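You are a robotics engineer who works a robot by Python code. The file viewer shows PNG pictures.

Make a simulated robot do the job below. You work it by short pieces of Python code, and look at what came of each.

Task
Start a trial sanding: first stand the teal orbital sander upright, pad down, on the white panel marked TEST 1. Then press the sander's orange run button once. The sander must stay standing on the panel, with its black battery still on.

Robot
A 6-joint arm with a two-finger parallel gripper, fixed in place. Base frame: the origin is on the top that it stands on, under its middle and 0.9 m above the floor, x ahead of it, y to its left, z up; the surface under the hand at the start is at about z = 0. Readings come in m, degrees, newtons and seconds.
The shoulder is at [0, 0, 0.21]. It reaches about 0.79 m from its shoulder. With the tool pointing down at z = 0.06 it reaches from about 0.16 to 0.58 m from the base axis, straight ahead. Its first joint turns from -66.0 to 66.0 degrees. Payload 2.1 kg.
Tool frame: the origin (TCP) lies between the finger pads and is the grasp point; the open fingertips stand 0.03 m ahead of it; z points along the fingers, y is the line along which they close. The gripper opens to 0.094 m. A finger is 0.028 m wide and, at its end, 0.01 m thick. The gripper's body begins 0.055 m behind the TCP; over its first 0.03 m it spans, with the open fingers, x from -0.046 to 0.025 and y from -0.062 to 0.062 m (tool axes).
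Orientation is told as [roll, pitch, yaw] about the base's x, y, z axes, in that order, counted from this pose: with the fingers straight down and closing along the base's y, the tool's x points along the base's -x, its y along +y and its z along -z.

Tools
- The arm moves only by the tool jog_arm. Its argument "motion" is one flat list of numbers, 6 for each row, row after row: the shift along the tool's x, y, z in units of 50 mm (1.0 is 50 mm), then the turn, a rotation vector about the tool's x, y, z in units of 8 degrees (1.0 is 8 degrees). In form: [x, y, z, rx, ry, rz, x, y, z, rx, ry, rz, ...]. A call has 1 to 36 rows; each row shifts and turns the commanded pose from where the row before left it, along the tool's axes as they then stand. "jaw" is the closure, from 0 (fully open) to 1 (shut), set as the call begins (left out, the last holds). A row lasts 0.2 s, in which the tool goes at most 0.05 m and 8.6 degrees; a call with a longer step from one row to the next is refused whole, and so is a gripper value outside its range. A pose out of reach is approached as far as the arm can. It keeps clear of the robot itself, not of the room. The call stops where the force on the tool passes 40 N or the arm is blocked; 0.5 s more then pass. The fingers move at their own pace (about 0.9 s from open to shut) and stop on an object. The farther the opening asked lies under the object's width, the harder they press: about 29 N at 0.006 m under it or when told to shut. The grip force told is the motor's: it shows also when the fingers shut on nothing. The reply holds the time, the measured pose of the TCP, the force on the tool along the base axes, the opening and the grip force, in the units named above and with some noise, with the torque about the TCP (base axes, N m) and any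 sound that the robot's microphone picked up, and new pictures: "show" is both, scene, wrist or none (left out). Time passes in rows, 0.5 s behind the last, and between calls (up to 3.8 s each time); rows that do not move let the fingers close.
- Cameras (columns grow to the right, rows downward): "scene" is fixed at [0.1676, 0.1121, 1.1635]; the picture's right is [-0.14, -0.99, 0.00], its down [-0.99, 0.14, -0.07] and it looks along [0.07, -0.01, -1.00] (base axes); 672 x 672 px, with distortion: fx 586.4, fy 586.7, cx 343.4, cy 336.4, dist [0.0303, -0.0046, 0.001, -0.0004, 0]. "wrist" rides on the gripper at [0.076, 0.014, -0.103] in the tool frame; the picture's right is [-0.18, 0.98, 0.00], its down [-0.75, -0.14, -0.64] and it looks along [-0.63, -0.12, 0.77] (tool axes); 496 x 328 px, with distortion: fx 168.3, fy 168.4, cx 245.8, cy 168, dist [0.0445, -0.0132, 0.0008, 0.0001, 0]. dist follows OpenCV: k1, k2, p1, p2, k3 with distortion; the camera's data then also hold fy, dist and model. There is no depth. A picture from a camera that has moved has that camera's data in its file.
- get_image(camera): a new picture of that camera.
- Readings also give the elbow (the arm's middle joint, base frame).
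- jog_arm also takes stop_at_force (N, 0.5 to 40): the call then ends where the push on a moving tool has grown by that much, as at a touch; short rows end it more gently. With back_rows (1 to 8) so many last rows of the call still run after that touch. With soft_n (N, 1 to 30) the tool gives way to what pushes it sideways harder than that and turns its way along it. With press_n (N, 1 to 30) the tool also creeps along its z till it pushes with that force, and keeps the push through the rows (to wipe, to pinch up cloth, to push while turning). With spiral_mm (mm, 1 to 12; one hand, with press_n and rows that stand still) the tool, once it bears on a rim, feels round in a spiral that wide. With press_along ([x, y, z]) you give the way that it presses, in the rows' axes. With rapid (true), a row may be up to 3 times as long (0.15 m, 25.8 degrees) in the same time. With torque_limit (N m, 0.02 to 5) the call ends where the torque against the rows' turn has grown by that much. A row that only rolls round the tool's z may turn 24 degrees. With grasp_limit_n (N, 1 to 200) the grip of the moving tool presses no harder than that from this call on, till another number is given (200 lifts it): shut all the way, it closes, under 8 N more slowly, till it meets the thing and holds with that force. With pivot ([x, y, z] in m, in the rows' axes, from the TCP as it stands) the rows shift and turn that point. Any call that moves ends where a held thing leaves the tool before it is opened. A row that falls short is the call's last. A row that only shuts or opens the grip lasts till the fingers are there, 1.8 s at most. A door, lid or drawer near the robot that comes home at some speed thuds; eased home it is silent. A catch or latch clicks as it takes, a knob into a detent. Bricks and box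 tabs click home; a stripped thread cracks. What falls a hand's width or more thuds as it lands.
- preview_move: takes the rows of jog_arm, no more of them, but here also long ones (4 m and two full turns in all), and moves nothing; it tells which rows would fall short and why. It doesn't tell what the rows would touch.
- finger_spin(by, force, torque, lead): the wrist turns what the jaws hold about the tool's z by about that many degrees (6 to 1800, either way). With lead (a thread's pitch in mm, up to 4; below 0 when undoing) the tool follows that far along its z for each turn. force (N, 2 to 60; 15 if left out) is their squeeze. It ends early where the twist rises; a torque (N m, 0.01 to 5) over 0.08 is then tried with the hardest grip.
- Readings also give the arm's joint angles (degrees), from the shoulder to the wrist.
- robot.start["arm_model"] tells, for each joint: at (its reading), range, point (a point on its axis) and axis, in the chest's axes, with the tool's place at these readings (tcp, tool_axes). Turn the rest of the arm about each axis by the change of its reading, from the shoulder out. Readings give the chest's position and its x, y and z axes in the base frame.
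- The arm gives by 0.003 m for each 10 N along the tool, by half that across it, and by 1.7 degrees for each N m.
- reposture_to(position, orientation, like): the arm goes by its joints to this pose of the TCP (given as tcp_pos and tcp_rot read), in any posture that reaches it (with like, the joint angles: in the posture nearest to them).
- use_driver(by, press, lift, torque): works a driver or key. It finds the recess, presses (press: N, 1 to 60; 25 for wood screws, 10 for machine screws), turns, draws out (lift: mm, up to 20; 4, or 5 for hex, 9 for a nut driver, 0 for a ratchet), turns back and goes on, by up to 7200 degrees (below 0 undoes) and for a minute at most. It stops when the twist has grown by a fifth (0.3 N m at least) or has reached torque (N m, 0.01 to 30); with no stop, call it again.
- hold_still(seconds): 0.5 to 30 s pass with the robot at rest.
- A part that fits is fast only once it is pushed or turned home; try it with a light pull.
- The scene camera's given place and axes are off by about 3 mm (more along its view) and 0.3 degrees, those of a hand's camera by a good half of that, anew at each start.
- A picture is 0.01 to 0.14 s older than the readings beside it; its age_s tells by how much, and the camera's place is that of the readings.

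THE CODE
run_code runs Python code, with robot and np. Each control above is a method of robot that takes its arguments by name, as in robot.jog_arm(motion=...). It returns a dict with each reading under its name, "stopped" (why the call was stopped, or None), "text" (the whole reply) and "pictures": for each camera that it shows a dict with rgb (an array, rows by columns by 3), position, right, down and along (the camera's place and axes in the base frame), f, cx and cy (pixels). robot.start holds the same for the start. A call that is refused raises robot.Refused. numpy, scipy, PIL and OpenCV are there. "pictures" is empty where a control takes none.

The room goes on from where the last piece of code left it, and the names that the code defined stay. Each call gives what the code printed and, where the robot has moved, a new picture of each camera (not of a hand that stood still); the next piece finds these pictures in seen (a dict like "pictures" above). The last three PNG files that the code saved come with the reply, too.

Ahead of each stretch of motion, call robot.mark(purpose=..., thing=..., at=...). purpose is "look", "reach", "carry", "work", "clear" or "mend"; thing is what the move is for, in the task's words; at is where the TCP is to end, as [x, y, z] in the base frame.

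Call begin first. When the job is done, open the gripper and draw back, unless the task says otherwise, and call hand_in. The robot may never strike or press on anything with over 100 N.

Request:
begin()

```text
The code runs in /workdir/runs/start0.
clock: 0.0
tcp_pos: [0.374, 0.0905, 0.2485]
tcp_rot: [0.0, -0.1, 0.0]
contact_force: [0.1, 0.6, 0.6]
torque: [0.01, 0.0, 0.01]
opening: 0.094
finger_force: 0.0
joint angles: [-13.7, 8.1, 0.0, 92.9, -0.1, 90.0, 13.7]
elbow: [0.0343, 0.0078, 0.4547]
chest position: [-0.0012, 0.0003, 0.2103]
chest axes: [[1.0, 0.0002, 0.0], [-0.0002, 1.0, 0.0], [0.0, 0.0, 1.0]]
at 0 s; pictures: scene, wrist
```

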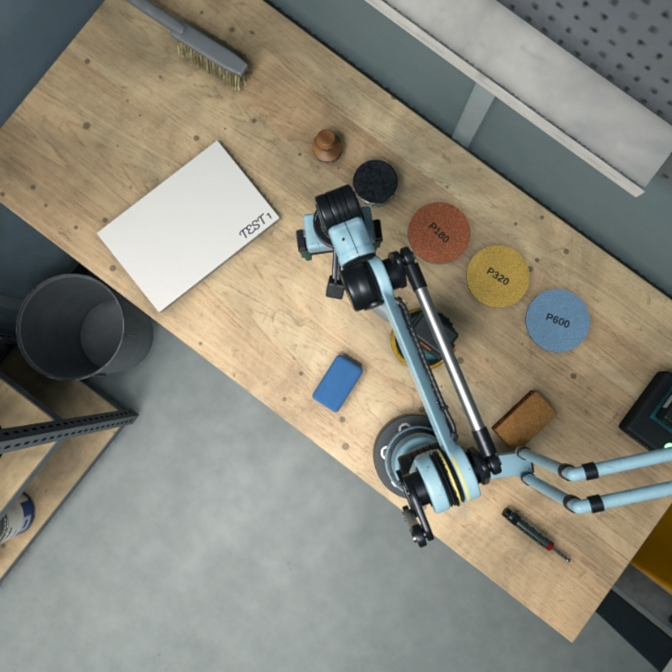

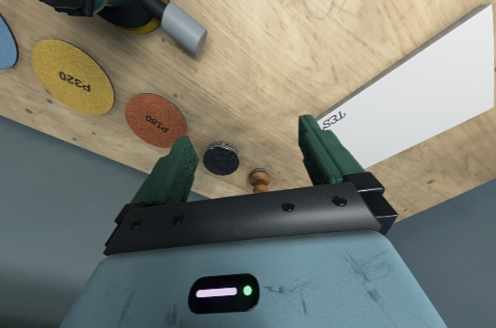

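```python
import json
from PIL import Image
s=robot.start
for k,v in s.items():
    if k!='pictures': print(k,v)
for c,p in s['pictures'].items():
    print(c,{k:v for k,v in p.items() if k!='rgb'})
im=Image.fromarray(s['pictures']['scene']['rgb'])
im.crop((330,250,510,430)).resize((1080,1080),Image.BICUBIC).save('a.png')
Image.fromarray(s['pictures']['wrist']['rgb']).resize((1488,984),Image.BICUBIC).save('b.png')
im.resize((1344,1344),Image.BICUBIC).save('c.png')
```

```text
stopped None
text clock: 0.0
tcp_pos: [0.374, 0.0905, 0.2485]
tcp_rot: [0.0, -0.1, 0.0]
contact_force: [0.1, 0.6, 0.6]
torque: [0.01, 0.0, 0.01]
opening: 0.094
finger_force: 0.0
joint angles: [-13.7, 8.1, 0.0, 92.9, -0.1, 90.0, 13.7]
elbow: [0.0343, 0.0078, 0.4547]
chest position: [-0.0012, 0.0003, 0.2103]
chest axes: [[1.0, 0.0002, 0.0], [-0.0002, 1.0, 0.0], [0.0, 0.0, 1.0]]
clock 0.0
tcp_pos [0.374, 0.0905, 0.2485]
tcp_rot [0.0, -0.1, 0.0]
contact_force [0.1, 0.6, 0.6]
torque [0.01, 0.0, 0.01]
opening 0.094
finger_force 0.0
joint angles [-13.7, 8.1, 0.0, 92.9, -0.1, 90.0, 13.7]
elbow [0.0343, 0.0078, 0.4547]
chest position [-0.0012, 0.0003, 0.2103]
chest axes [[1.0, 0.0002, 0.0], [-0.0002, 1.0, 0.0], [0.0, 0.0, 1.0]]
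arm_model {'at': [-13.7, 8.13, 0.0, 92.93, -0.05, 89.95, 13.72], 'range': [[-64.0, 64.0], [-52.0, 84.0], [0.0, 0.0], [28.0, 167.0], [-164.0, 164.0], [-115.0, 115.0], [-172.0, 172.0]], 'point': [[0.0, 0.0, -0.11], [0.0, 0.0, 0.0], [0.0103, 0.0025, 0.0743], [0.0343, 0.0084, 0.2475], [0.2769, 0.0675, 0.2347], [0.3741, 0.0912, 0.2347], [0.3741, 0.0912, 0.1737]], 'axis': [[0.0, 0.0, -1.0], [0.0, 0.0, 0.0], [0.0, 0.0, 0.0], [0.0, 0.0, 0.0], [0.9715, 0.2369, 0.0], [-0.2369, 0.9715, -0.001], [0.001, -0.0007, -1.0]], 'slides': [False, False, False, False, False, False, False], 'tcp': [0.3743, 0.0911, 0.0387], 'tool_axes': [[-1.0, 0.0003, -0.001], [0.0003, 1.0, -0.0007], [0.001, -0.0007, -1.0]]}
scene {'position': array([0.1676, 0.1121, 1.1635]), 'right': array([-0.136 , -0.9907,  0.    ]), 'down': array([-0.9882,  0.1357, -0.0706]), 'along': array([ 0.0699, -0.0096, -0.9975]), 'f': 586.4, 'cx': 343.4, 'cy': 336.4, 'fy': 586.7, 'dist': array([ 0.0303, -0.0046,  0.001 , -0.0004,  0.    ]), 'model': 'radial', 'age_s': 0.082}
wrist {'position': array([0.2977, 0.1057, 0.3518]), 'right': array([ 0.1849,  0.9828, -0.0018]), 'down': array([ 0.7531, -0.1406,  0.6428]), 'along': array([ 0.6314, -0.1202, -0.7661]), 'f': 168.3, 'cx': 245.8, 'cy': 168.0, 'fy': 168.4, 'dist': array([ 0.0445, -0.0132,  0.0008,  0.0001,  0.    ]), 'model': 'radial', 'age_s': 0.045}
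at 0 s; pictures: a.png, b.png, c.png
```

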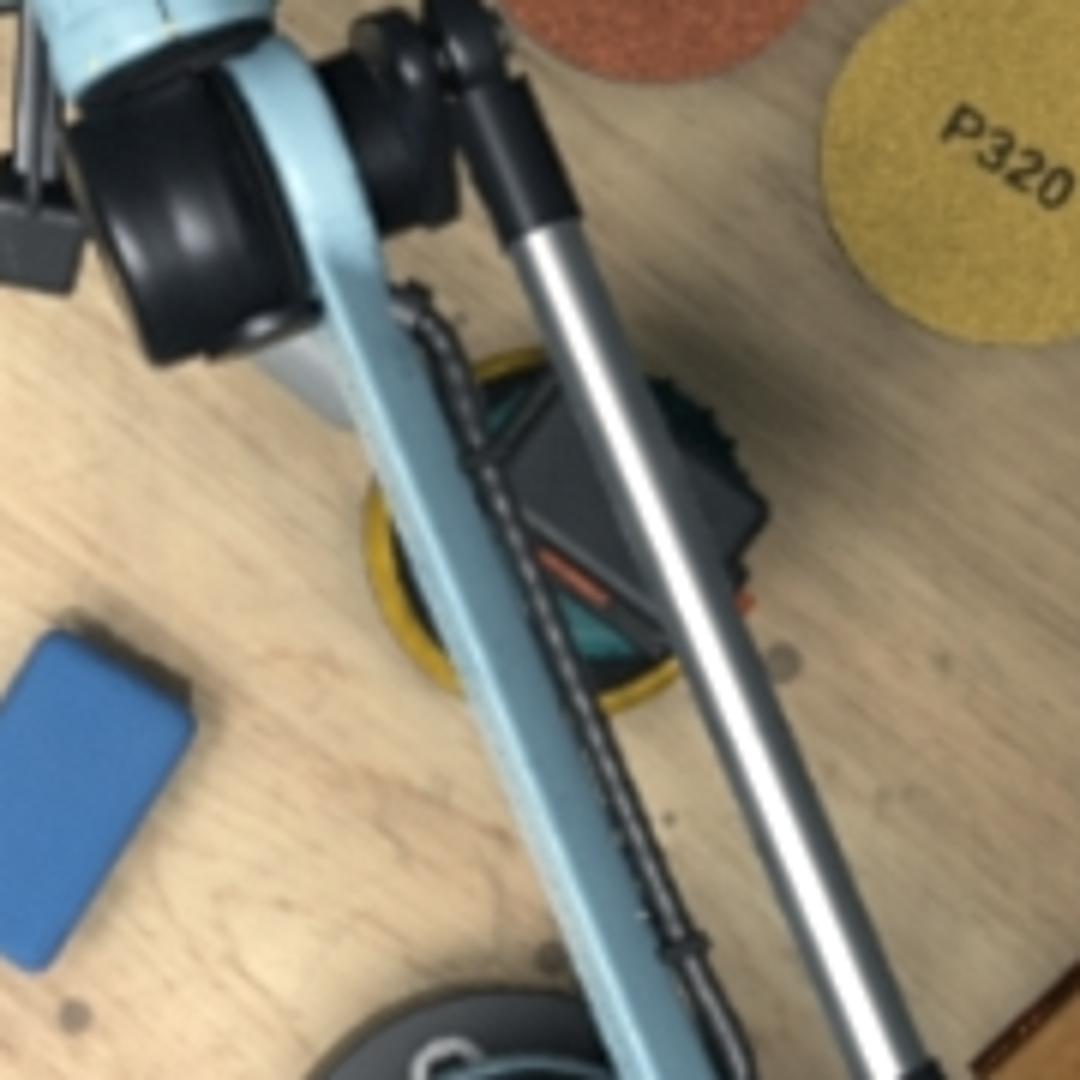

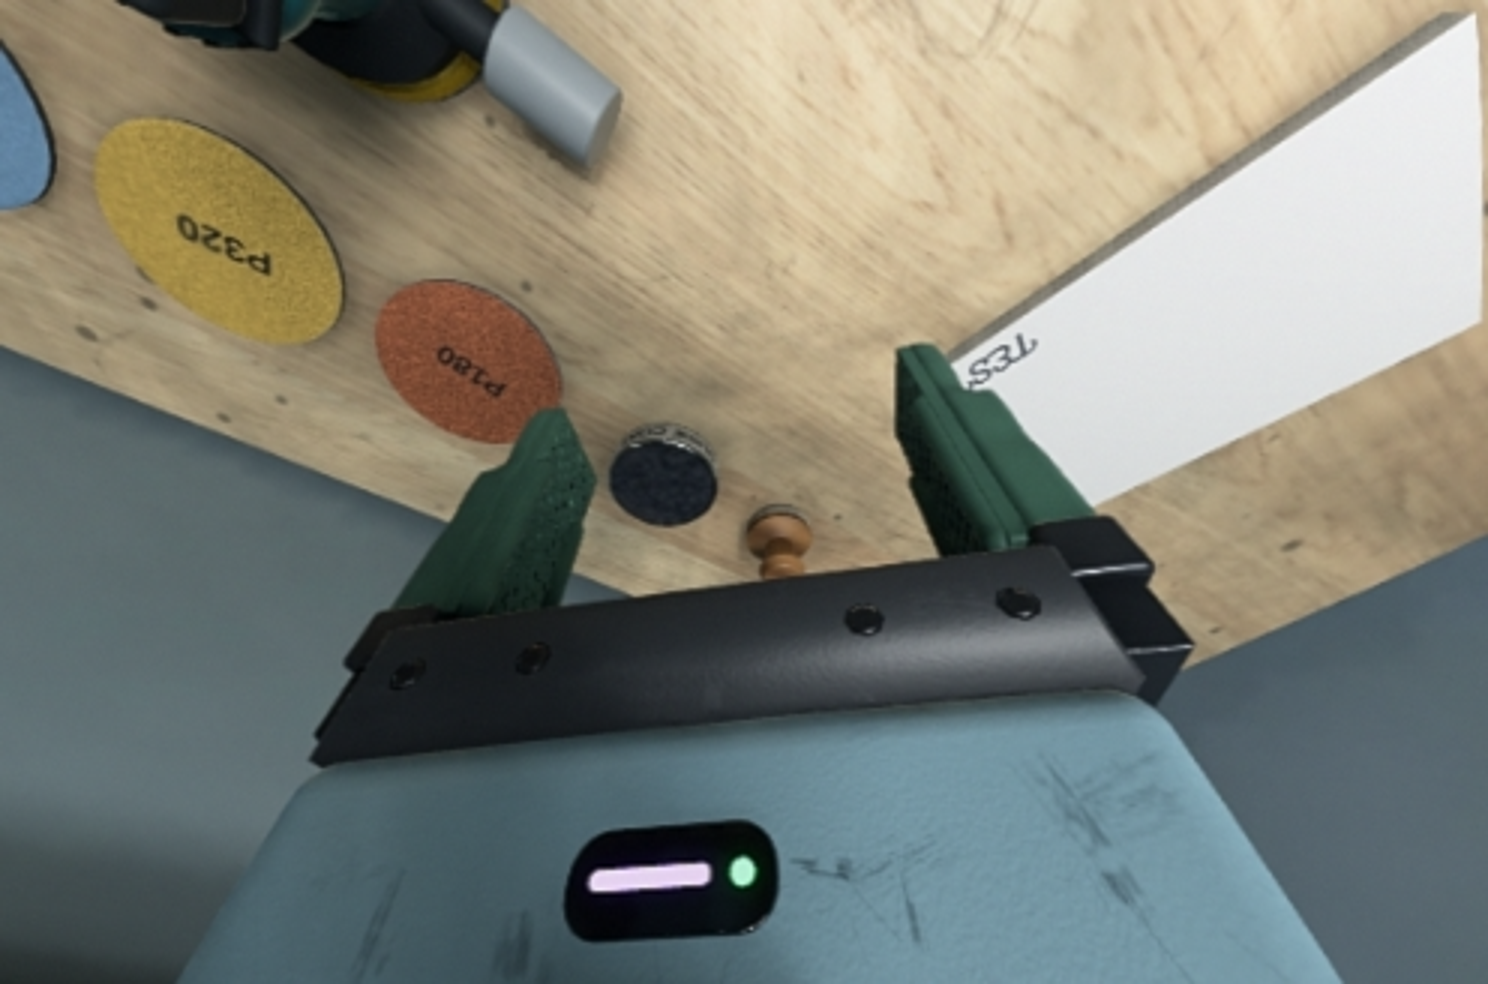

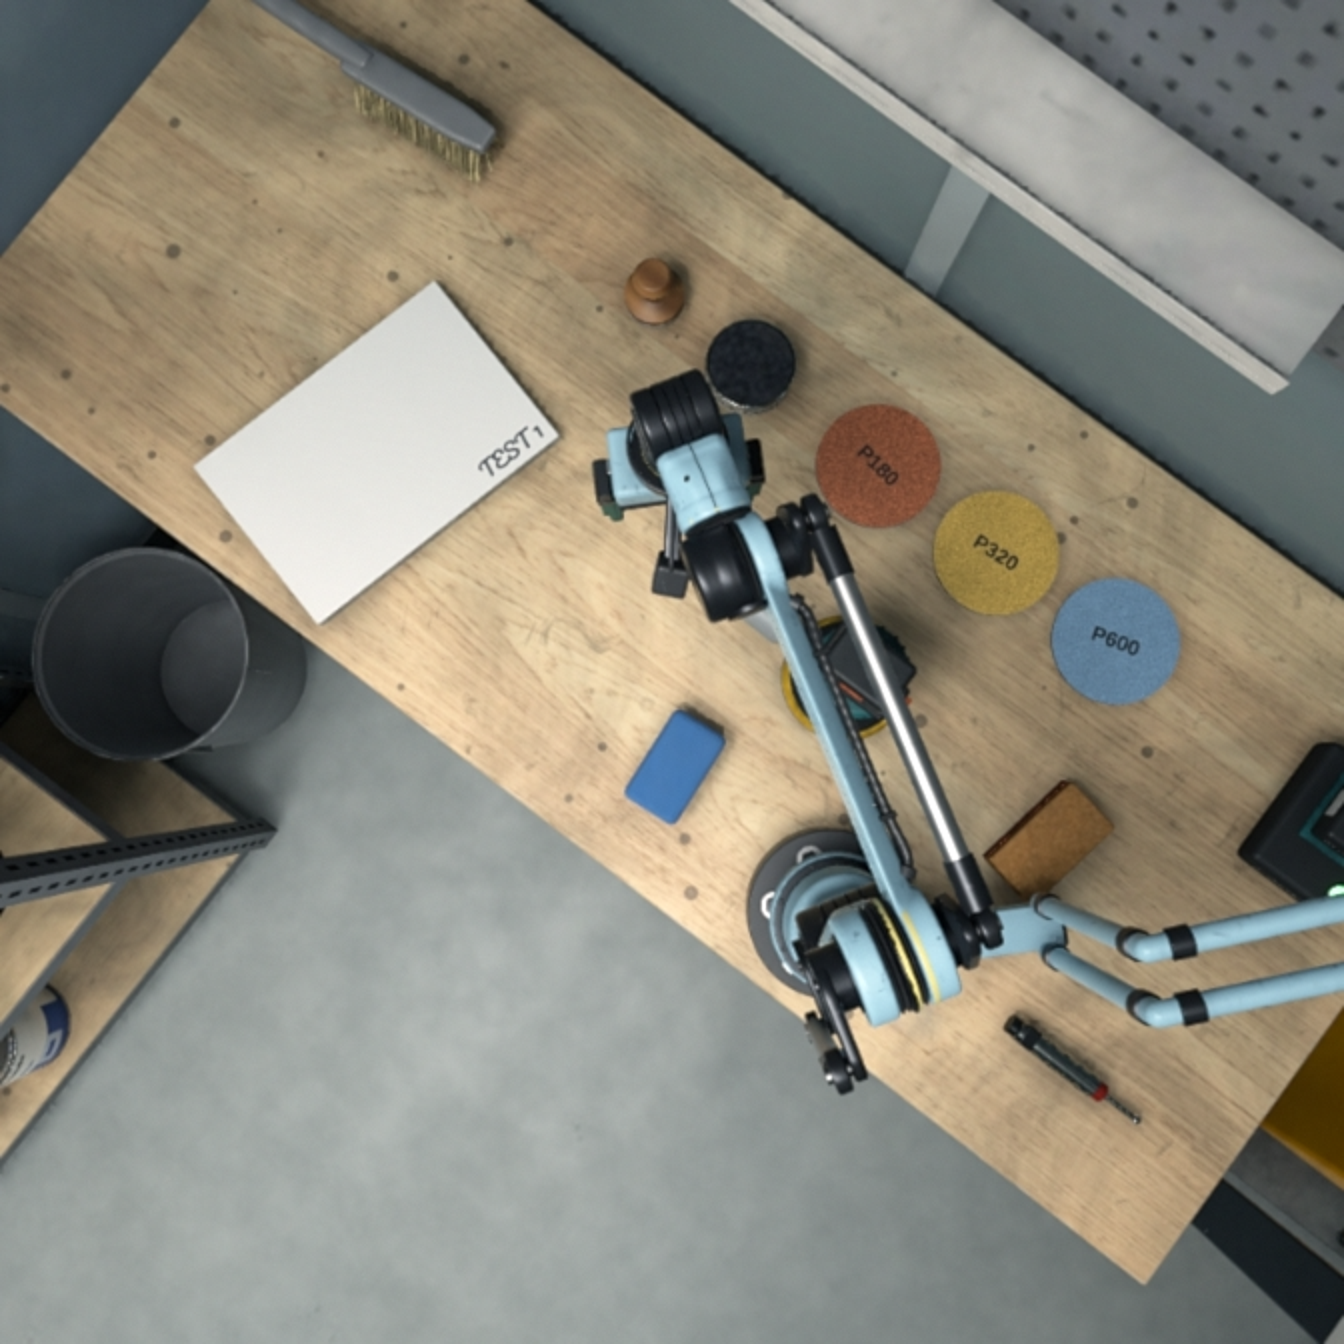

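```python
import cv2
from scipy.spatial.transform import Rotation as R
np.set_printoptions(precision=4,suppress=True)
def K(p): return np.array([[p['f'],0,p['cx']],[0,p['fy'],p['cy']],[0,0,1.]])
def Rc(p): return np.array([p['right'],p['down'],p['along']]).T
def ray(p,u,v):
    x=cv2.undistortPointsIter(np.array([[[u,v]]],float),K(p),np.array(p['dist']),None,None,(3,100,1e-9))[0,0]
    d=Rc(p)@np.array([x[0],x[1],1]); return np.array(p['position']),d/np.linalg.norm(d)
def onz(p,u,v,z=0):
    o,d=ray(p,u,v); return o+d*(z-o[2])/d[2]
def proj(p,P):
    P=np.atleast_2d(P).astype(float); q=(P-p['position'])@Rc(p)
    return cv2.projectPoints(q,np.zeros(3),np.zeros(3),K(p),np.array(p['dist']))[0][:,0]
def tri(*obs):
    A=np.zeros((3,3));b=np.zeros(3);rs=[]
    for p,u,v in obs:
        o,d=ray(p,u,v);M=np.eye(3)-np.outer(d,d);A+=M;b+=M@o;rs.append((o,M))
    X=np.linalg.solve(A,b); return X,[round(float(np.linalg.norm(M@(X-o))),4) for o,M in rs]
def crop(p,box,sc,name,gamma=1):
    a=p['rgb'] if isinstance(p,dict) else p
    a=(255*(a/255.)**gamma).astype(np.uint8)
    Image.fromarray(a).crop(box).resize((int((box[2]-box[0])*sc),int((box[3]-box[1])*sc)),Image.BICUBIC).save(name)
S0=s['pictures']['scene'];W0=s['pictures']['wrist']
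for n,uv in dict(pad=(421,338),padL=(391,338),c1=(218,141),c2=(280,217),c3=(159.5,311),c4=(97.5,233),p320=(498,276),p180=(439,232.5),blue=(337,383),base=(416,456)).items():
    print(n,onz(S0,*uv,0),onz(S0,*uv,0.015))
print('p320 w',onz(W0,73.5,77),'p180',onz(W0,156,121))
print('corner',tri((S0,159.5,311),(W0,491.5,4.5)),tri((S0,97.5,233),(W0,493.5,106)))
acc=[robot.get_image(camera='scene') for i in range(6)]
print(acc[0].keys())
Sav=np.mean([a['pictures']['scene']['rgb'] for a in acc],0)
crop(Sav,(360,280,480,400),9,'a.png',0.6)
acc=[robot.get_image(camera='wrist') for i in range(4)]
Wav=np.mean([a['pictures']['wrist']['rgb'] for a in acc],0)
crop(Wav,(20,0,220,80),7,'b.png',0.6)
```

```text
pad [ 0.225  -0.0515  0.    ] [ 0.2243 -0.0494  0.015 ]
padL [0.2331 0.0076 0.    ] [0.2323 0.0089 0.015 ]
c1 [0.6774 0.2988 0.    ] [0.6708 0.2964 0.015 ]
c2 [0.5055 0.1947 0.    ] [0.5011 0.1936 0.015 ]
c3 [0.3491 0.4563 0.    ] [0.3468 0.4519 0.015 ]
c4 [0.5218 0.5603 0.    ] [0.5172 0.5545 0.015 ]
p320 [ 0.3271 -0.2219  0.    ] [ 0.325  -0.2176  0.015 ]
p180 [ 0.4305 -0.1182  0.    ] [ 0.4271 -0.1152  0.015 ]
blue [0.1594 0.126  0.    ] [0.1595 0.1258 0.015 ]
base [-0.0025 -0.008   0.    ] [-0.0003 -0.0064  0.015 ]
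p320 w [ 0.315  -0.2202  0.    ] p180 [ 0.4196 -0.1179  0.    ]
corner (array([0.343 , 0.4507, 0.0181]), [0.0033, 0.0033]) (array([0.5141, 0.5564, 0.0127]), [0.0039, 0.0039])
dict_keys(['stopped', 'text', 'taken', 'pictures'])
at 0 s; pictures: a.png, b.png
```

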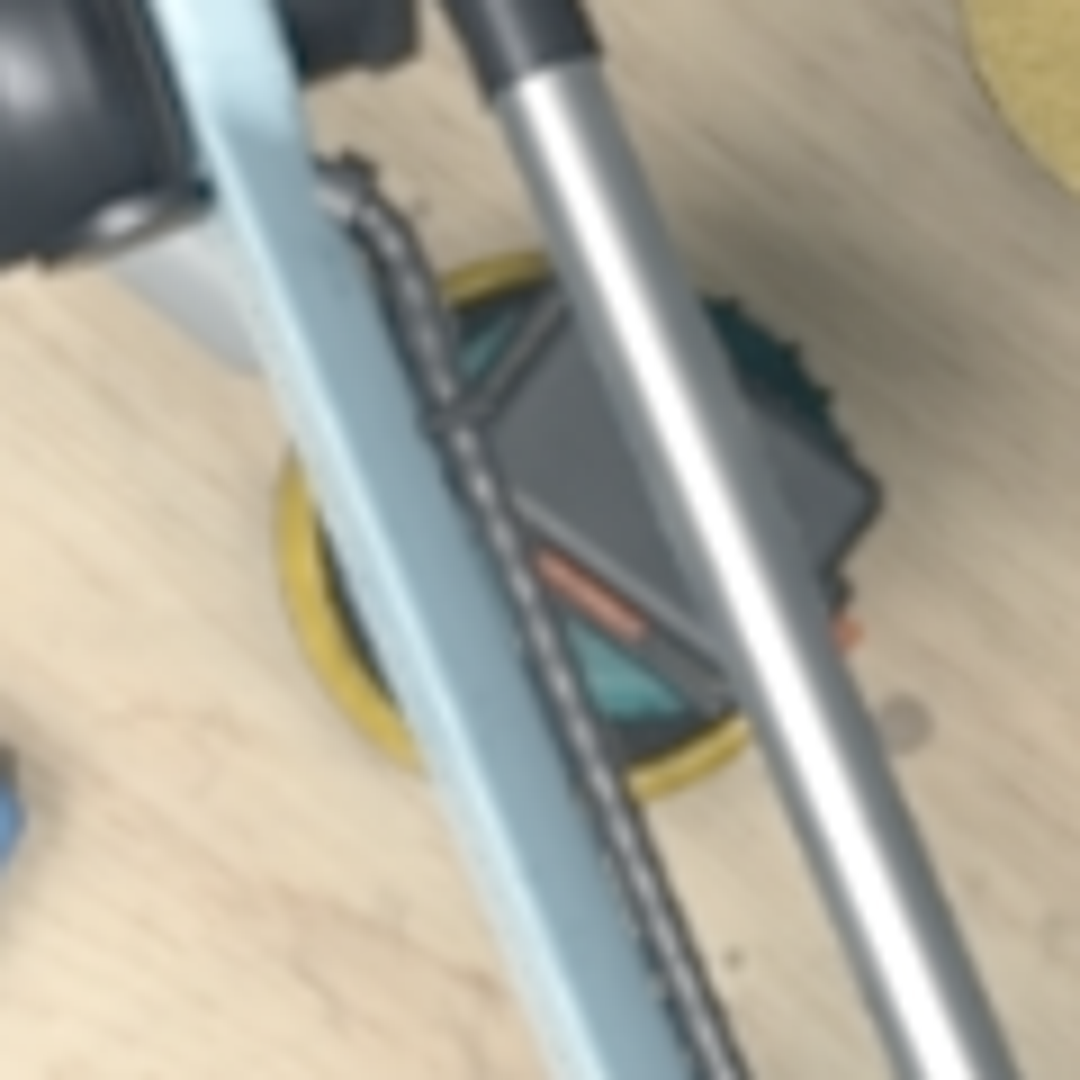

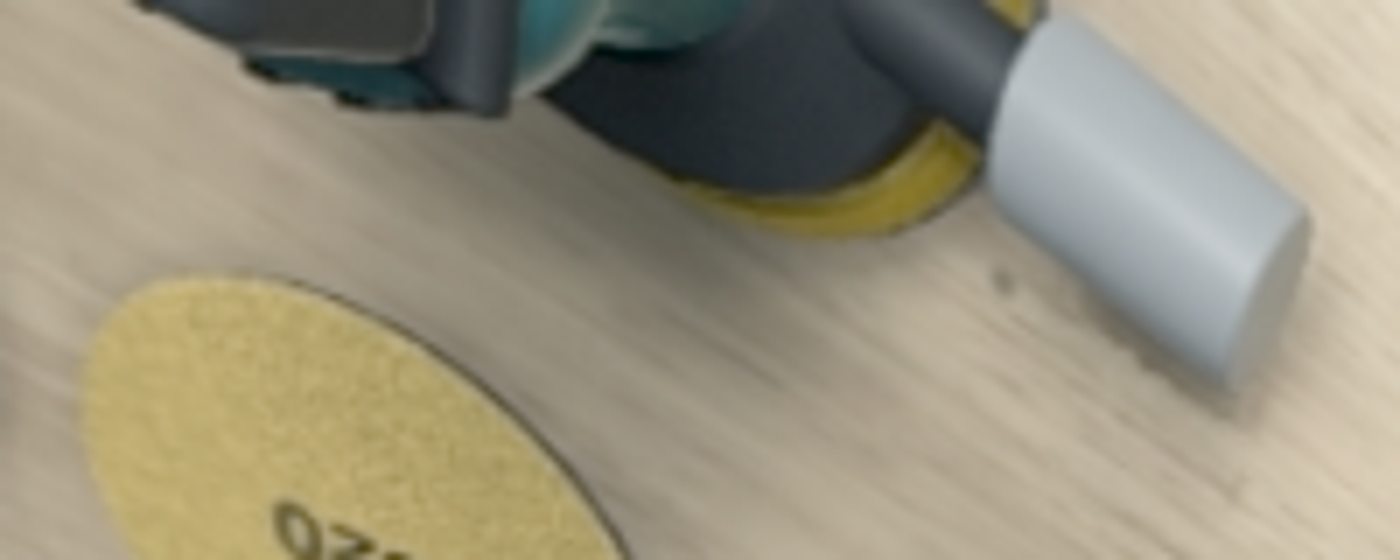

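```python
def sc(x,y): return (360+x/9-0.5,280+y/9-0.5)
def wc(x,y): return (20+x/7-0.5,y/7-0.5)
print(tri((S0,*sc(595,280)),(W0,*wc(432,58))))
print(tri((S0,*sc(880,490)),(W0,*wc(240,45))))
for z in (0.13,0.15,0.17):
    print(z,[onz(S0,*sc(*c),z)[:2] for c in [(470,450),(595,280),(880,490),(755,660),(850,635)]],onz(W0,*wc(432,58),z),onz(W0,*wc(505,115),z))
print('can end',onz(W0,*wc(1270,300),0.035),onz(W0,*wc(1025,105),0.035))
R0=np.diag([-1.,1,-1])
def Rrpy(r): return R.from_euler('xyz',r,degrees=True).as_matrix()@R0
def rpy(M): return R.from_matrix(M@R0.T).as_euler('xyz',degrees=True)
def rows_from(P0,M0,poses):
    out=[];P,M=np.array(P0,float),M0
    for Q,N in poses:
        out+=list(M.T@(np.array(Q)-P)/0.05)+list(R.from_matrix(M.T@N).as_rotvec(degrees=True)/8)
        P,M=np.array(Q,float),N
    return [float(x) for x in out]
def line(P0,M0,P1,M1,n,ease=True):
    rv=R.from_matrix(M0.T@M1).as_rotvec();o=[]
    for i in range(1,n+1):
        t=i/n
        if ease: t=0.5*t+0.5*(3*t*t-2*t**3)
        o.append((np.array(P0)+t*(np.array(P1)-np.array(P0)),M0@R.from_rotvec(rv*t).as_matrix()))
    return o
P=np.array(s['tcp_pos']);M=Rrpy(s['tcp_rot'])
for tilt in (0,15,25,35,50):
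    N=Rrpy([0,-tilt,45]); G=np.array([0.225,-0.05,0.10])
    N2=Rrpy([0,-tilt,35])
    print(tilt,N[:,2],robot.preview_move(motion=rows_from(P,M,[(G-0.16*N[:,2],N),(G,N),(G+[0,0,0.06],N),([0.505,0.37,0.17],N2),([0.505,0.37,0.115],N2)]))['text'])
```

```text
(array([ 0.2623, -0.0466,  0.1302]), [0.0037, 0.0037])
(array([ 0.2301, -0.1155,  0.0643]), [0.0108, 0.0108])
0.13 [array([ 0.2357, -0.0192]), array([ 0.2656, -0.0484]), array([ 0.217 , -0.0977]), array([ 0.1874, -0.0685]), array([ 0.1897, -0.0876])] [ 0.2591 -0.0446  0.13  ] [ 0.266  -0.0393  0.13  ]
0.15 [array([ 0.2344, -0.0166]), array([ 0.2637, -0.0453]), array([ 0.2161, -0.0936]), array([ 0.187, -0.065]), array([ 0.1892, -0.0837])] [ 0.2626 -0.0311  0.15  ] [ 0.2688 -0.0262  0.15  ]
0.17 [array([ 0.2331, -0.0141]), array([ 0.2618, -0.0422]), array([ 0.2151, -0.0895]), array([ 0.1866, -0.0615]), array([ 0.1888, -0.0799])] [ 0.2661 -0.0175  0.17  ] [ 0.2717 -0.0132  0.17  ]
can end [0.306  0.0354 0.035 ] [ 0.269  -0.0008  0.035 ]
0 [ 0.  0. -1.] would fall short: row 4, 5 (row 4: the arm is stretched; short by 0.056 m and 1.0 degrees; no clear posture reaches the last pose from here; it does with the tool turned by [17.0, -25.0, 0.0] degrees about the base axes)
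15 [ 0.183   0.183  -0.9659] every row is in reach
25 [ 0.2988  0.2988 -0.9063] every row is in reach
35 [ 0.4056  0.4056 -0.8192] would fall short: row 1 (row 1: joint 1 at its end (1 is at the shoulder); short by 0.01 m and 2.0 degrees; another posture of the arm reaches the last pose)
50 [ 0.5417  0.5417 -0.6428] would fall short: row 1, 2 (row 1: joint 1 at its end (1 is at the shoulder); short by 0.063 m and 12.0 degrees; another posture of the arm reaches the last pose)
at 0 s; pictures: scene, wrist
```

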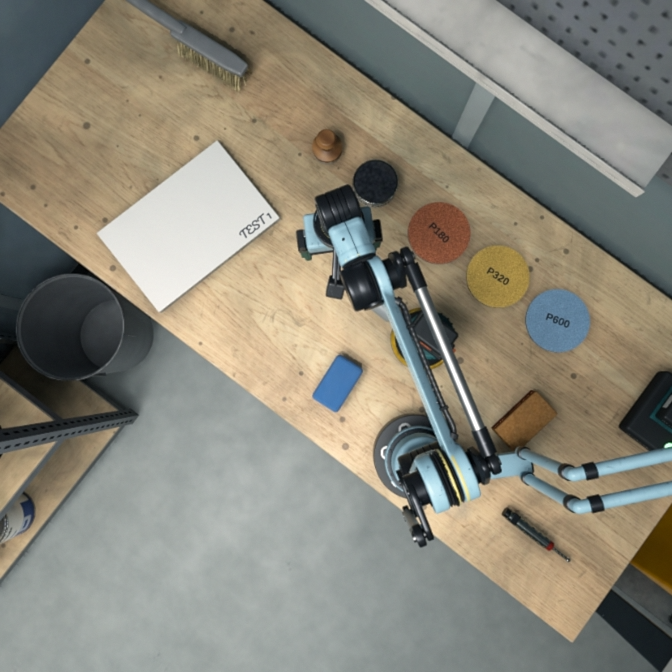

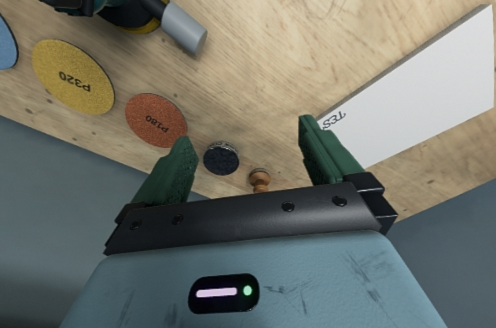

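```python
cur=dict(P=np.array(s['tcp_pos']),M=Rrpy(s['tcp_rot']))
def go(poses,**kw):
    r=robot.jog_arm(motion=rows_from(cur['P'],cur['M'],poses),**kw)
    if r['stopped']: cur.update(P=np.array(r['tcp_pos']),M=Rrpy(r['tcp_rot']))
    else: cur.update(P=np.array(poses[-1][0]),M=poses[-1][1])
    print(r['text']); print('cmd',cur['P'],rpy(cur['M'])); return r
N=Rrpy([0,-20,45]);G=np.array([0.226,-0.055,0.09]);Q=G-0.13*N[:,2]
ps=line(cur['P'],cur['M'],Q,N,9)
print(robot.preview_move(motion=rows_from(cur['P'],cur['M'],ps))['text'])
robot.mark(purpose='reach',thing='teal orbital sander',at=[float(x) for x in Q])
r=go(ps,jaw=0)
```

```text
every row is in reach
clock: 2.3
tcp_pos: [0.1953, -0.0868, 0.2124]
tcp_rot: [-0.1, -20.1, 44.9]
contact_force: [-0.7, -0.3, -0.2]
torque: [0.01, 0.05, -0.03]
opening: 0.094
finger_force: 0.1
joint angles: [42.4, -37.1, 0.0, 93.1, 20.1, 89.0, -87.4]
elbow: [-0.11, 0.1045, 0.4102]
joints allow a turn about the tool's z of: [260.0, -80.0]
chest position: [-0.0012, 0.0003, 0.2103]
chest axes: [[1.0, 0.0, 0.0], [0.0, 1.0, 0.0], [0.0, 0.0, 1.0]]
cmd [ 0.1946 -0.0864  0.2122] [  0. -20.  45.]
at 2 s; pictures: scene, wrist
```

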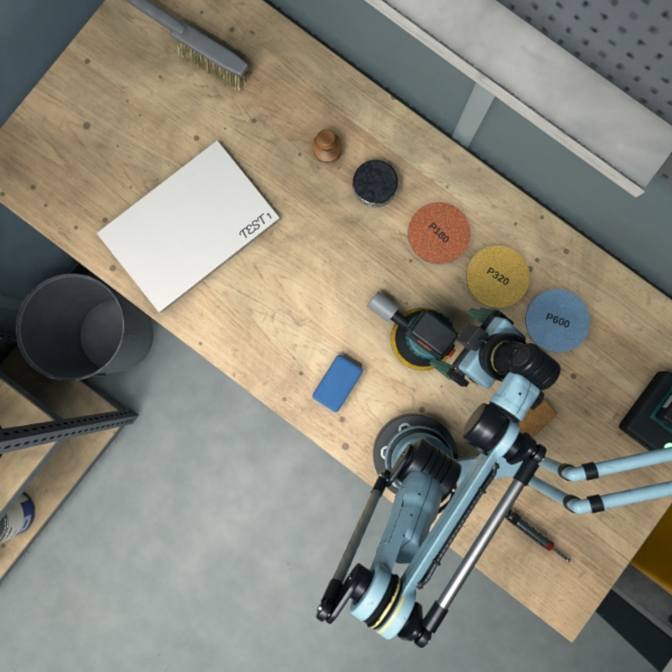

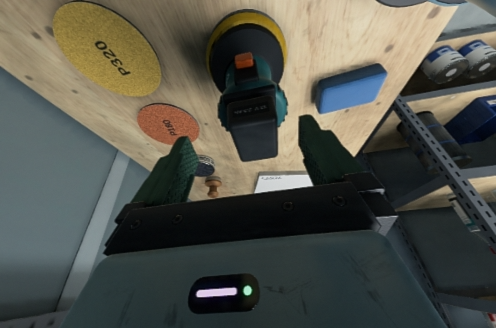

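```python
def avg(cam,n=6):
    ps=[robot.get_image(camera=cam)['pictures'][cam] for i in range(n)]
    p=dict(ps[-1]);p['rgb']=np.mean([q['rgb'] for q in ps],0)
    for k in ('position','right','down','along'): p[k]=np.mean([q[k] for q in ps],0)
    return p
S1=avg('scene');W1=avg('wrist')
crop(S1,(360,275,480,395),9,'a.png',0.6)
crop(W1,(170,0,330,170),7,'b.png',0.55)
print({k:v for k,v in W1.items() if k!='rgb'})
```

```text
{'position': array([ 0.1091, -0.1497,  0.2828]), 'right': array([-0.5726,  0.8175,  0.0629]), 'down': array([0.4434, 0.2442, 0.8624]), 'along': array([ 0.6896,  0.5217, -0.5023]), 'f': 168.3, 'cx': 245.8, 'cy': 168.0, 'fy': 168.4, 'dist': array([ 0.0445, -0.0132,  0.0008,  0.0001,  0.    ]), 'model': 'radial', 'age_s': 0.043}
at 2 s; pictures: a.png, b.png
```

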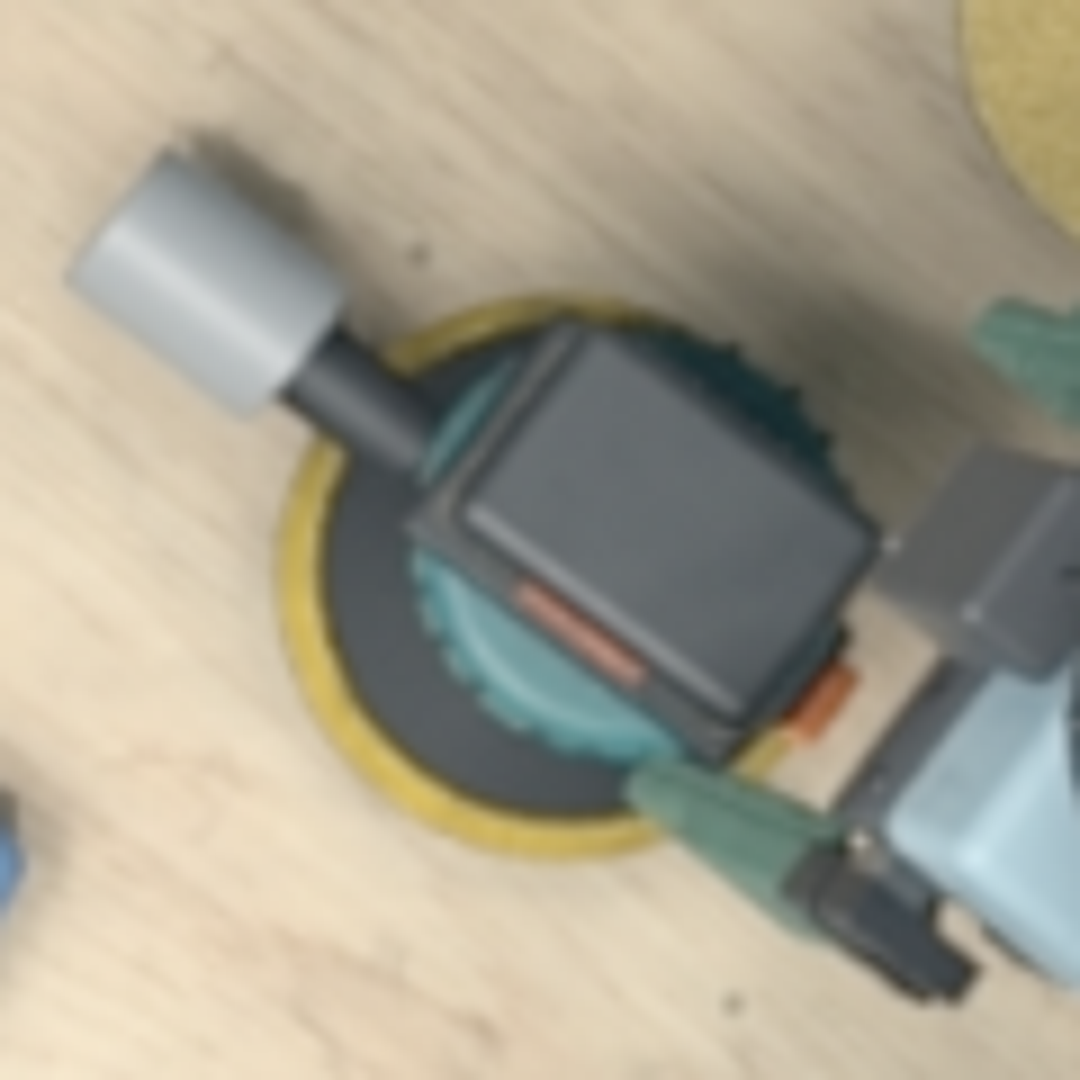

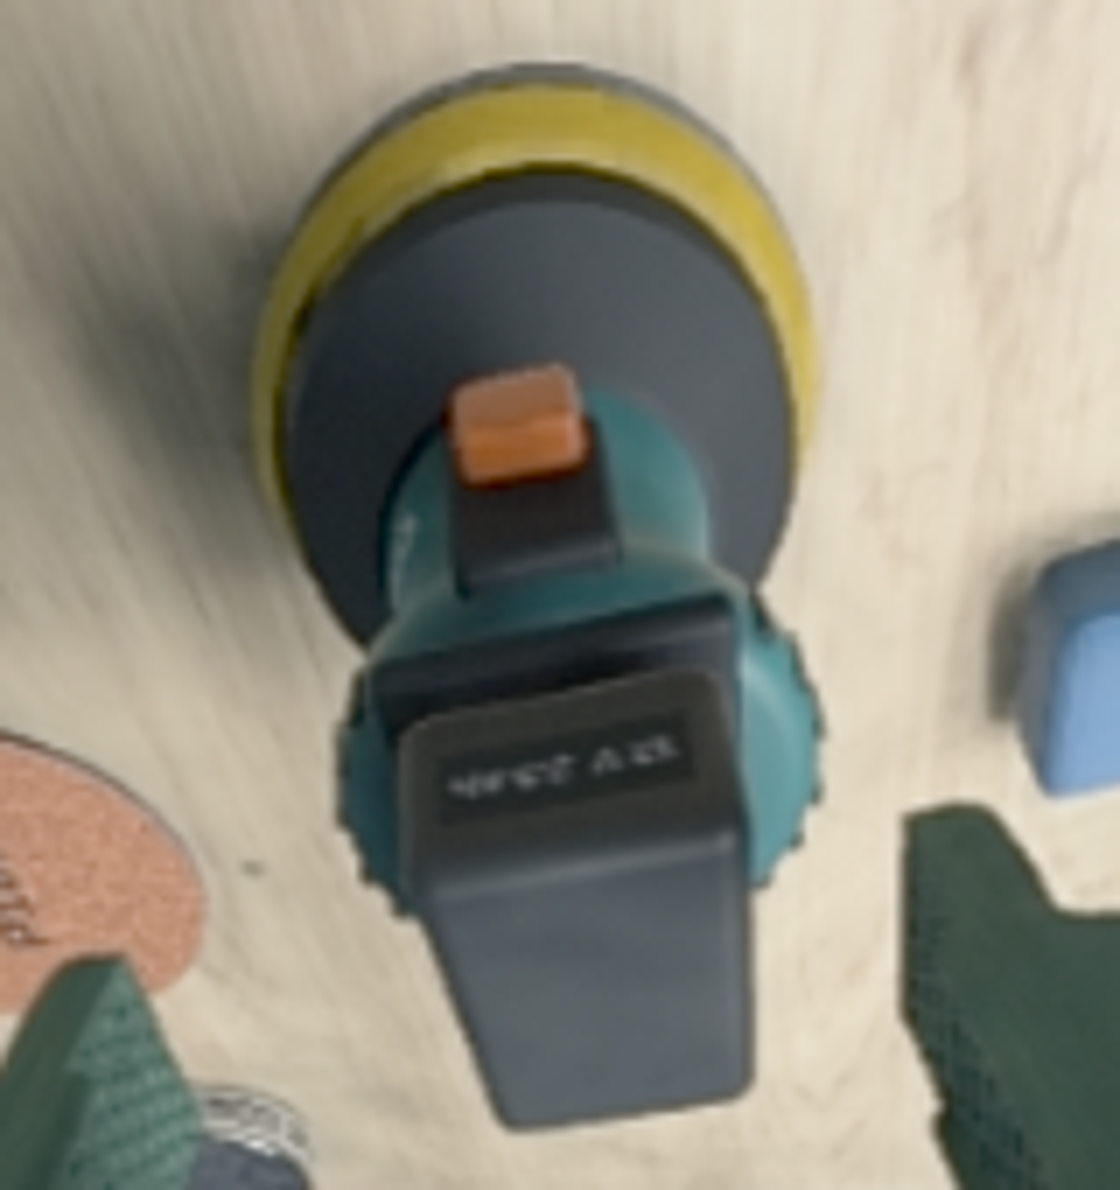

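```python
def sc(x,y): return (S1,360+x/9-0.5,275+y/9-0.5)
def wc(x,y): return (W1,170+x/7-0.5,y/7-0.5)
pairs=dict(bat_backL=((468,512),(752,1095)),bat_backR=((598,333),(505,1135)),bat_frL=((738,718),(738,842)),bat_frR=((876,542),(420,893)),
 btn_topL=((808,738),(583,408)),btn_topR=((858,678),(455,428)),plateL=((722,765),(730,612)),
 knot=((418,254),(252,867)),ribL=((505,735),(826,740)),ribR=((797,385),(336,798)),housR=((848,632),(462,575)))
for k,(a,b) in pairs.items(): print(k,*tri(sc(*a),wc(*b)))
def fitc(pts):
    pts=np.array(pts)[:,:2];A=np.c_[2*pts,np.ones(len(pts))];x=np.linalg.lstsq(A,(pts**2).sum(1),rcond=None)[0]
    r=np.sqrt(x[2]+x[0]**2+x[1]**2);return x[:2],round(r,4),np.std(np.linalg.norm(pts-x[:2],axis=1)).round(5)
for z in(0,0.01):
    print('pad S',z,fitc([onz(*sc(*c),z) for c in [(275,580),(300,460),(400,340),(480,303),(570,292),(300,690),(380,795),(470,845),(560,858),(640,845),(780,755)]]))
    print('pad W',z,fitc([onz(*wc(*c),z) for c in [(550,62),(450,82),(350,155),(285,255),(252,370),(650,82),(740,155),(800,260),(822,360)]]))
for z in(0.08,0.09,0.1,0.11):
    print('head S',z,fitc([onz(*sc(*c),z) for c in [(412,560),(425,460),(470,385),(520,345),(660,322),(720,348),(780,395),(825,465),(435,640),(495,715),(600,757),(670,755)]]))
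    print('head W',z,fitc([onz(*wc(*c),z) for c in [(345,800),(352,715),(385,640),(440,585),(650,550),(720,580),(785,650),(815,740),(795,840),(375,880)]]))
```

```text
bat_backL [ 0.2282 -0.0123  0.166 ] [0.0025, 0.0025]
bat_backR [ 0.2601 -0.0426  0.1655] [0.0009, 0.0009]
bat_frL [ 0.1833 -0.0575  0.1673] [0.0016, 0.0016]
bat_frR [ 0.2133 -0.0884  0.1666] [0.0012, 0.0012]
btn_topL [ 0.1776 -0.0819  0.0992] [0.0027, 0.0027]
btn_topR [ 0.1896 -0.0948  0.0971] [0.0012, 0.0012]
plateL [ 0.1752 -0.0594  0.1306] [0.0016, 0.0016]
knot [ 0.3061 -0.0486  0.0576] [0.0271, 0.0271]
ribL [ 0.1881 -0.0205  0.118 ] [0.0003, 0.0003]
ribR [ 0.2479 -0.0866  0.1147] [0.0028, 0.0028]
housR [ 0.1981 -0.0898  0.1174] [0.0018, 0.0018]
pad S 0 (array([ 0.2242, -0.0524]), np.float64(0.0626), np.float64(0.00023))
pad W 0 (array([ 0.2215, -0.0478]), np.float64(0.0631), np.float64(0.00056))
pad S 0.01 (array([ 0.2237, -0.051 ]), np.float64(0.062), np.float64(0.00023))
pad W 0.01 (array([ 0.2175, -0.0514]), np.float64(0.0608), np.float64(0.00054))
head S 0.08 (array([ 0.2256, -0.0557]), np.float64(0.0447), np.float64(0.00057))
head W 0.08 (array([ 0.2435, -0.0282]), np.float64(0.0524), np.float64(0.00153))
head S 0.09 (array([ 0.225 , -0.0541]), np.float64(0.0443), np.float64(0.00057))
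head W 0.09 (array([ 0.2369, -0.0342]), np.float64(0.0498), np.float64(0.00145))
head S 0.1 (array([ 0.2245, -0.0526]), np.float64(0.0439), np.float64(0.00056))
head W 0.1 (array([ 0.2303, -0.0402]), np.float64(0.0472), np.float64(0.00138))
head S 0.11 (array([ 0.224, -0.051]), np.float64(0.0434), np.float64(0.00056))
head W 0.11 (array([ 0.2237, -0.0461]), np.float64(0.0447), np.float64(0.0013))
at 2 s; pictures: none, as the robot has not moved
```

```python
def plane_view(p,O,ax,ay,nx,ny,res):
    gx,gy=np.meshgrid(np.arange(nx)*res,np.arange(ny)*res)
    P=np.array(O)+gx[...,None]*np.array(ax)+gy[...,None]*np.array(ay)
    q=(P.reshape(-1,3)-p['position'])@Rc(p)
    uv=proj(p,P.reshape(-1,3)); bad=(q[:,2]<0.01)|(np.hypot(q[:,0],q[:,1])/np.abs(q[:,2])>1.9); uv[bad]=-10
    uv=uv.reshape(ny,nx,2).astype(np.float32)
    return cv2.remap(p['rgb'].astype(np.float32),uv[...,0],uv[...,1],cv2.INTER_CUBIC).clip(0,255)
O=[0.7,0.55,0]
vs=[plane_view(p,O,[0,-1,0],[-1,0,0],1000,700,0.001) for p in (S1,W0,W1)]
for v,n in zip(vs,'abc'): Image.fromarray(v.astype(np.uint8)).save(n+'.png')
```

```text
at 2 s; pictures: a.png, b.png, c.png
```

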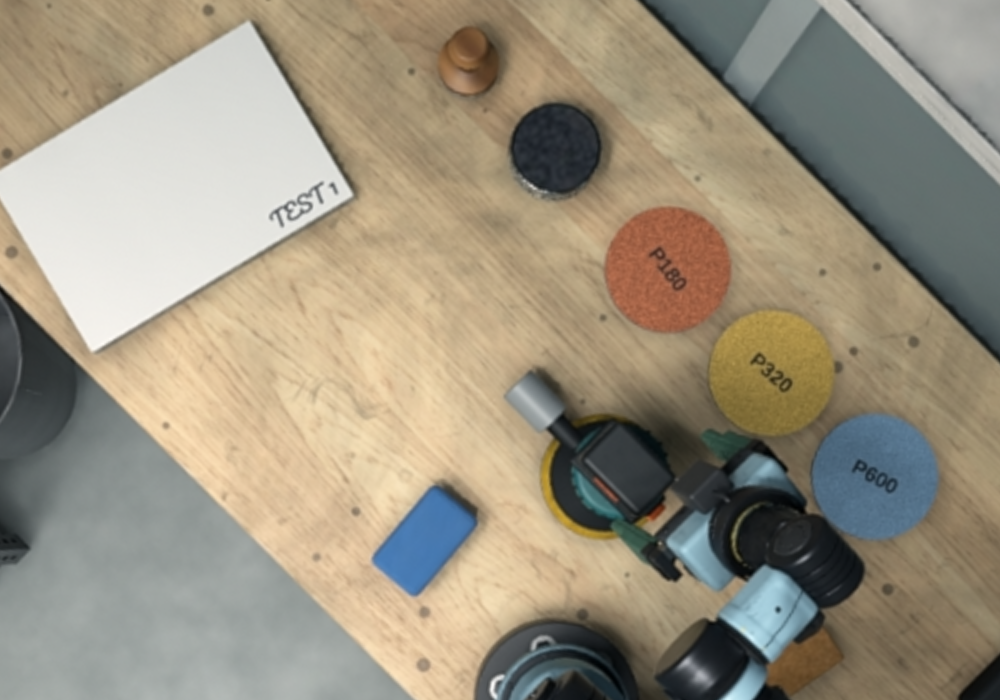

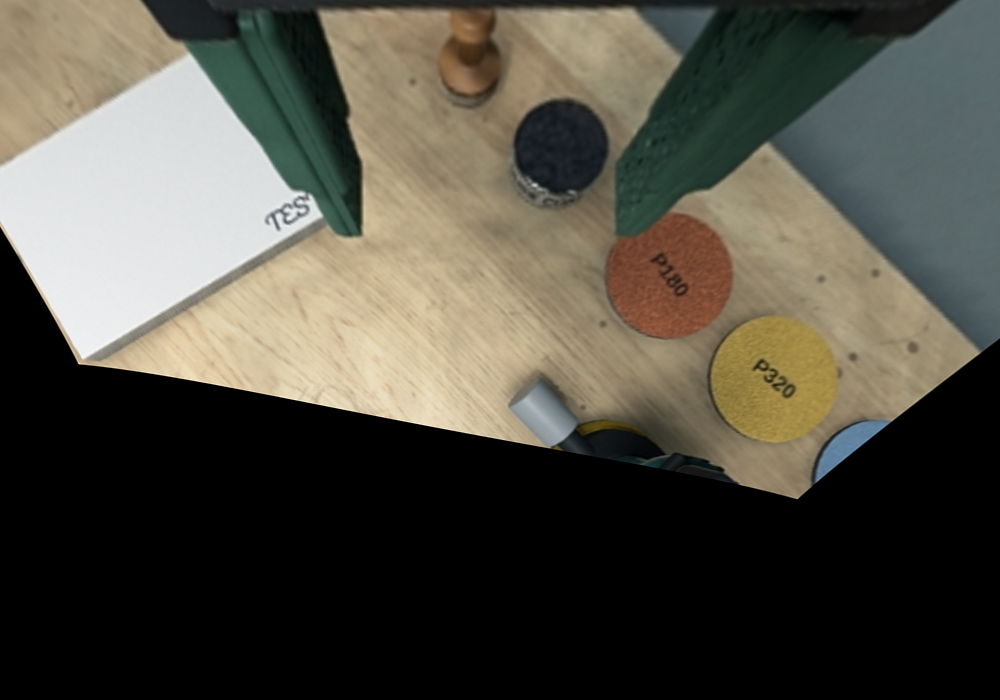

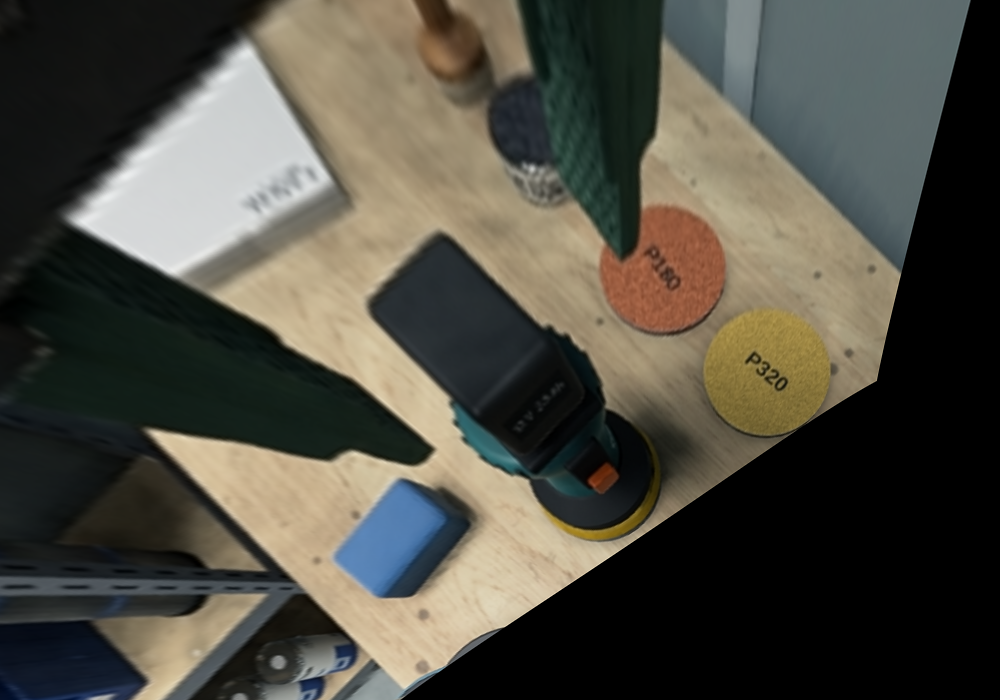

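```python
from scipy.optimize import least_squares
from scipy import ndimage as ndi
W0a=dict(W0);W0a['rgb']=Wav
vs=[plane_view(p,O,[0,-1,0],[-1,0,0],1000,700,0.001).mean(2) for p in (S1,W0a,W1)]
def knot(v,x,y):
    g=ndi.gaussian_filter(v,2.0)-ndi.gaussian_filter(v,6);w=g[y-4:y+5,x-4:x+5];j,i=np.unravel_index(w.argmin(),w.shape);x+=i-4;y+=j-4
    dx=0.5*(g[y,x-1]-g[y,x+1])/(g[y,x-1]-2*g[y,x]+g[y,x+1]);dy=0.5*(g[y-1,x]-g[y+1,x])/(g[y-1,x]-2*g[y,x]+g[y+1,x])
    return np.array([0.7-(y+dy)*.001,0.55-(x+dx)*.001,0])
kn=[((603,317),(603,324),(599,322)),((822,272),(821,279),(817,275)),((877,266),(875,273),(871,269)),((854,351),(853,357),(849,353)),((913,342),(912,348),None),((411,71),(412,81),None),
((355,511),None,(355,515)),((316,557),None,(317,561)),((424,612),None,(423,614)),((423,665),None,(422,667)),((698,178),None,(693,182))]
cams=[S1,W0a,W1]
obs=[[ (i,proj(cams[i],knot(vs[i],*c))[0]) for i,c in enumerate(k) if c] for k in kn]
def adj(p,d):
    q=dict(p);Rm=Rc(p);Rm=R.from_matrix(Rm).as_matrix();q['position']=np.array(p['position'])+Rm@d[:3];Rn=Rm@R.from_rotvec(d[3:6]).as_matrix()
    q['right'],q['down'],q['along']=Rn.T;return q
def mk(x): return [adj(S1,x[:6]),adj(W0a,x[6:12]+x[13:19]),adj(W1,x[6:12]+x[19:25])]
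def res(x):
    cs=mk(x);o=[]
    for j,ob in enumerate(obs):
        X=np.r_[x[25+2*j:27+2*j],x[12]]
        for i,uv in ob: o+=list((proj(cs[i],X)[0]-uv)/0.2)
    o+=list(x[:3]/[.002,.002,.004])+list(x[3:6]/np.radians(.25))+list(x[6:9]/.0013)+list(x[9:12]/np.radians(.15))+[x[12]/.001]
    for a in(13,19): o+=list(x[a:a+3]/.0006)+list(x[a+3:a+6]/np.radians(.07))
    return np.array(o)
x0=np.r_[np.zeros(25),np.concatenate([onz(S1,*ob[0][1])[:2] for ob in obs])]
f=least_squares(res,x0,x_scale=0.001);xc=f.x
print(xc[:3],np.degrees(xc[3:6]),xc[6:9],np.degrees(xc[9:12]),xc[12],xc[13:25]);print(f.fun.round(1))
S1c,W0c,W1c=mk(xc)
def sc(x,y): return (S1c,360+x/9-0.5,275+y/9-0.5)
def wc(x,y): return (W1c,170+x/7-0.5,y/7-0.5)
for k,(a,b) in pairs.items(): print(k,*tri(sc(*a),wc(*b)))
for z in(0,0.01):
    print('pad S',z,fitc([onz(*sc(*c),z) for c in [(275,580),(300,460),(400,340),(480,303),(570,292),(300,690),(380,795),(470,845),(560,858),(640,845),(780,755)]]))
    print('pad W',z,fitc([onz(*wc(*c),z) for c in [(550,62),(450,82),(350,155),(285,255),(252,370),(650,82),(740,155),(800,260),(822,360)]]))
```

```text
[-0.0003  0.001   0.0071] [-0.2164 -0.0919 -0.0197] [ 0.0012 -0.0007 -0.0014] [-0.1197  0.1389  0.1752] 0.0006539293747148449 [ 0.0006  0.0002  0.0001 -0.0006  0.0013  0.0001 -0.0003 -0.0003 -0.0005
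  0.0001 -0.0008  0.0005]
[ 0.8 -0.2  0.2 -0.3  0.4  0.6 -0.2  0.1 -0.   0.1 -0.1  0.  -0.3 -0.3
 -0.1 -0.  -0.  -0.2  0.1 -0.5  0.4 -0.1  0.1 -0.5 -0.1  0.2 -0.1  0.3
  0.3  0.2  0.4  0.4  0.2  0.5 -0.2  0.5  0.2  1.6 -1.   0.9  0.4  1.3
 -0.4  0.6 -1.7 -2.8  0.5 -1.4  0.4 -0.   0.4  0.2 -0.2  0.5  1.8 -0.9
 -0.4 -0.1  0.9 -0.5 -1.1 -0.8  0.9  1.2  0.7  1.   0.3  0.2 -0.5  1.1
  0.1 -0.6 -0.5 -0.8  0.1 -0.7  0.4]
bat_backL [ 0.2254 -0.01    0.1654] [0.0006, 0.0006]
bat_backR [ 0.257  -0.0406  0.1652] [0.0014, 0.0014]
bat_frL [ 0.1808 -0.055   0.1656] [0.0002, 0.0002]
bat_frR [ 0.2105 -0.0862  0.1655] [0.001, 0.001]
btn_topL [ 0.175  -0.0794  0.0961] [0.0009, 0.0009]
btn_topR [ 0.1869 -0.0925  0.0945] [0.0007, 0.0007]
plateL [ 0.1726 -0.0569  0.1282] [0.0001, 0.0001]
knot [ 0.3019 -0.0467  0.0586] [0.0293, 0.0293]
ribL [ 0.1854 -0.0179  0.1164] [0.0013, 0.0013]
ribR [ 0.2447 -0.0844  0.114 ] [0.0006, 0.0006]
housR [ 0.1953 -0.0875  0.1153] [0.0002, 0.0002]
pad S 0 (array([ 0.2194, -0.0485]), np.float64(0.0621), np.float64(0.00022))
pad W 0 (array([ 0.2193, -0.047 ]), np.float64(0.0632), np.float64(0.00056))
pad S 0.01 (array([ 0.2189, -0.0471]), np.float64(0.0616), np.float64(0.00022))
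pad W 0.01 (array([ 0.2153, -0.0506]), np.float64(0.061), np.float64(0.00054))
at 2 s; pictures: none, as the robot has not moved
```

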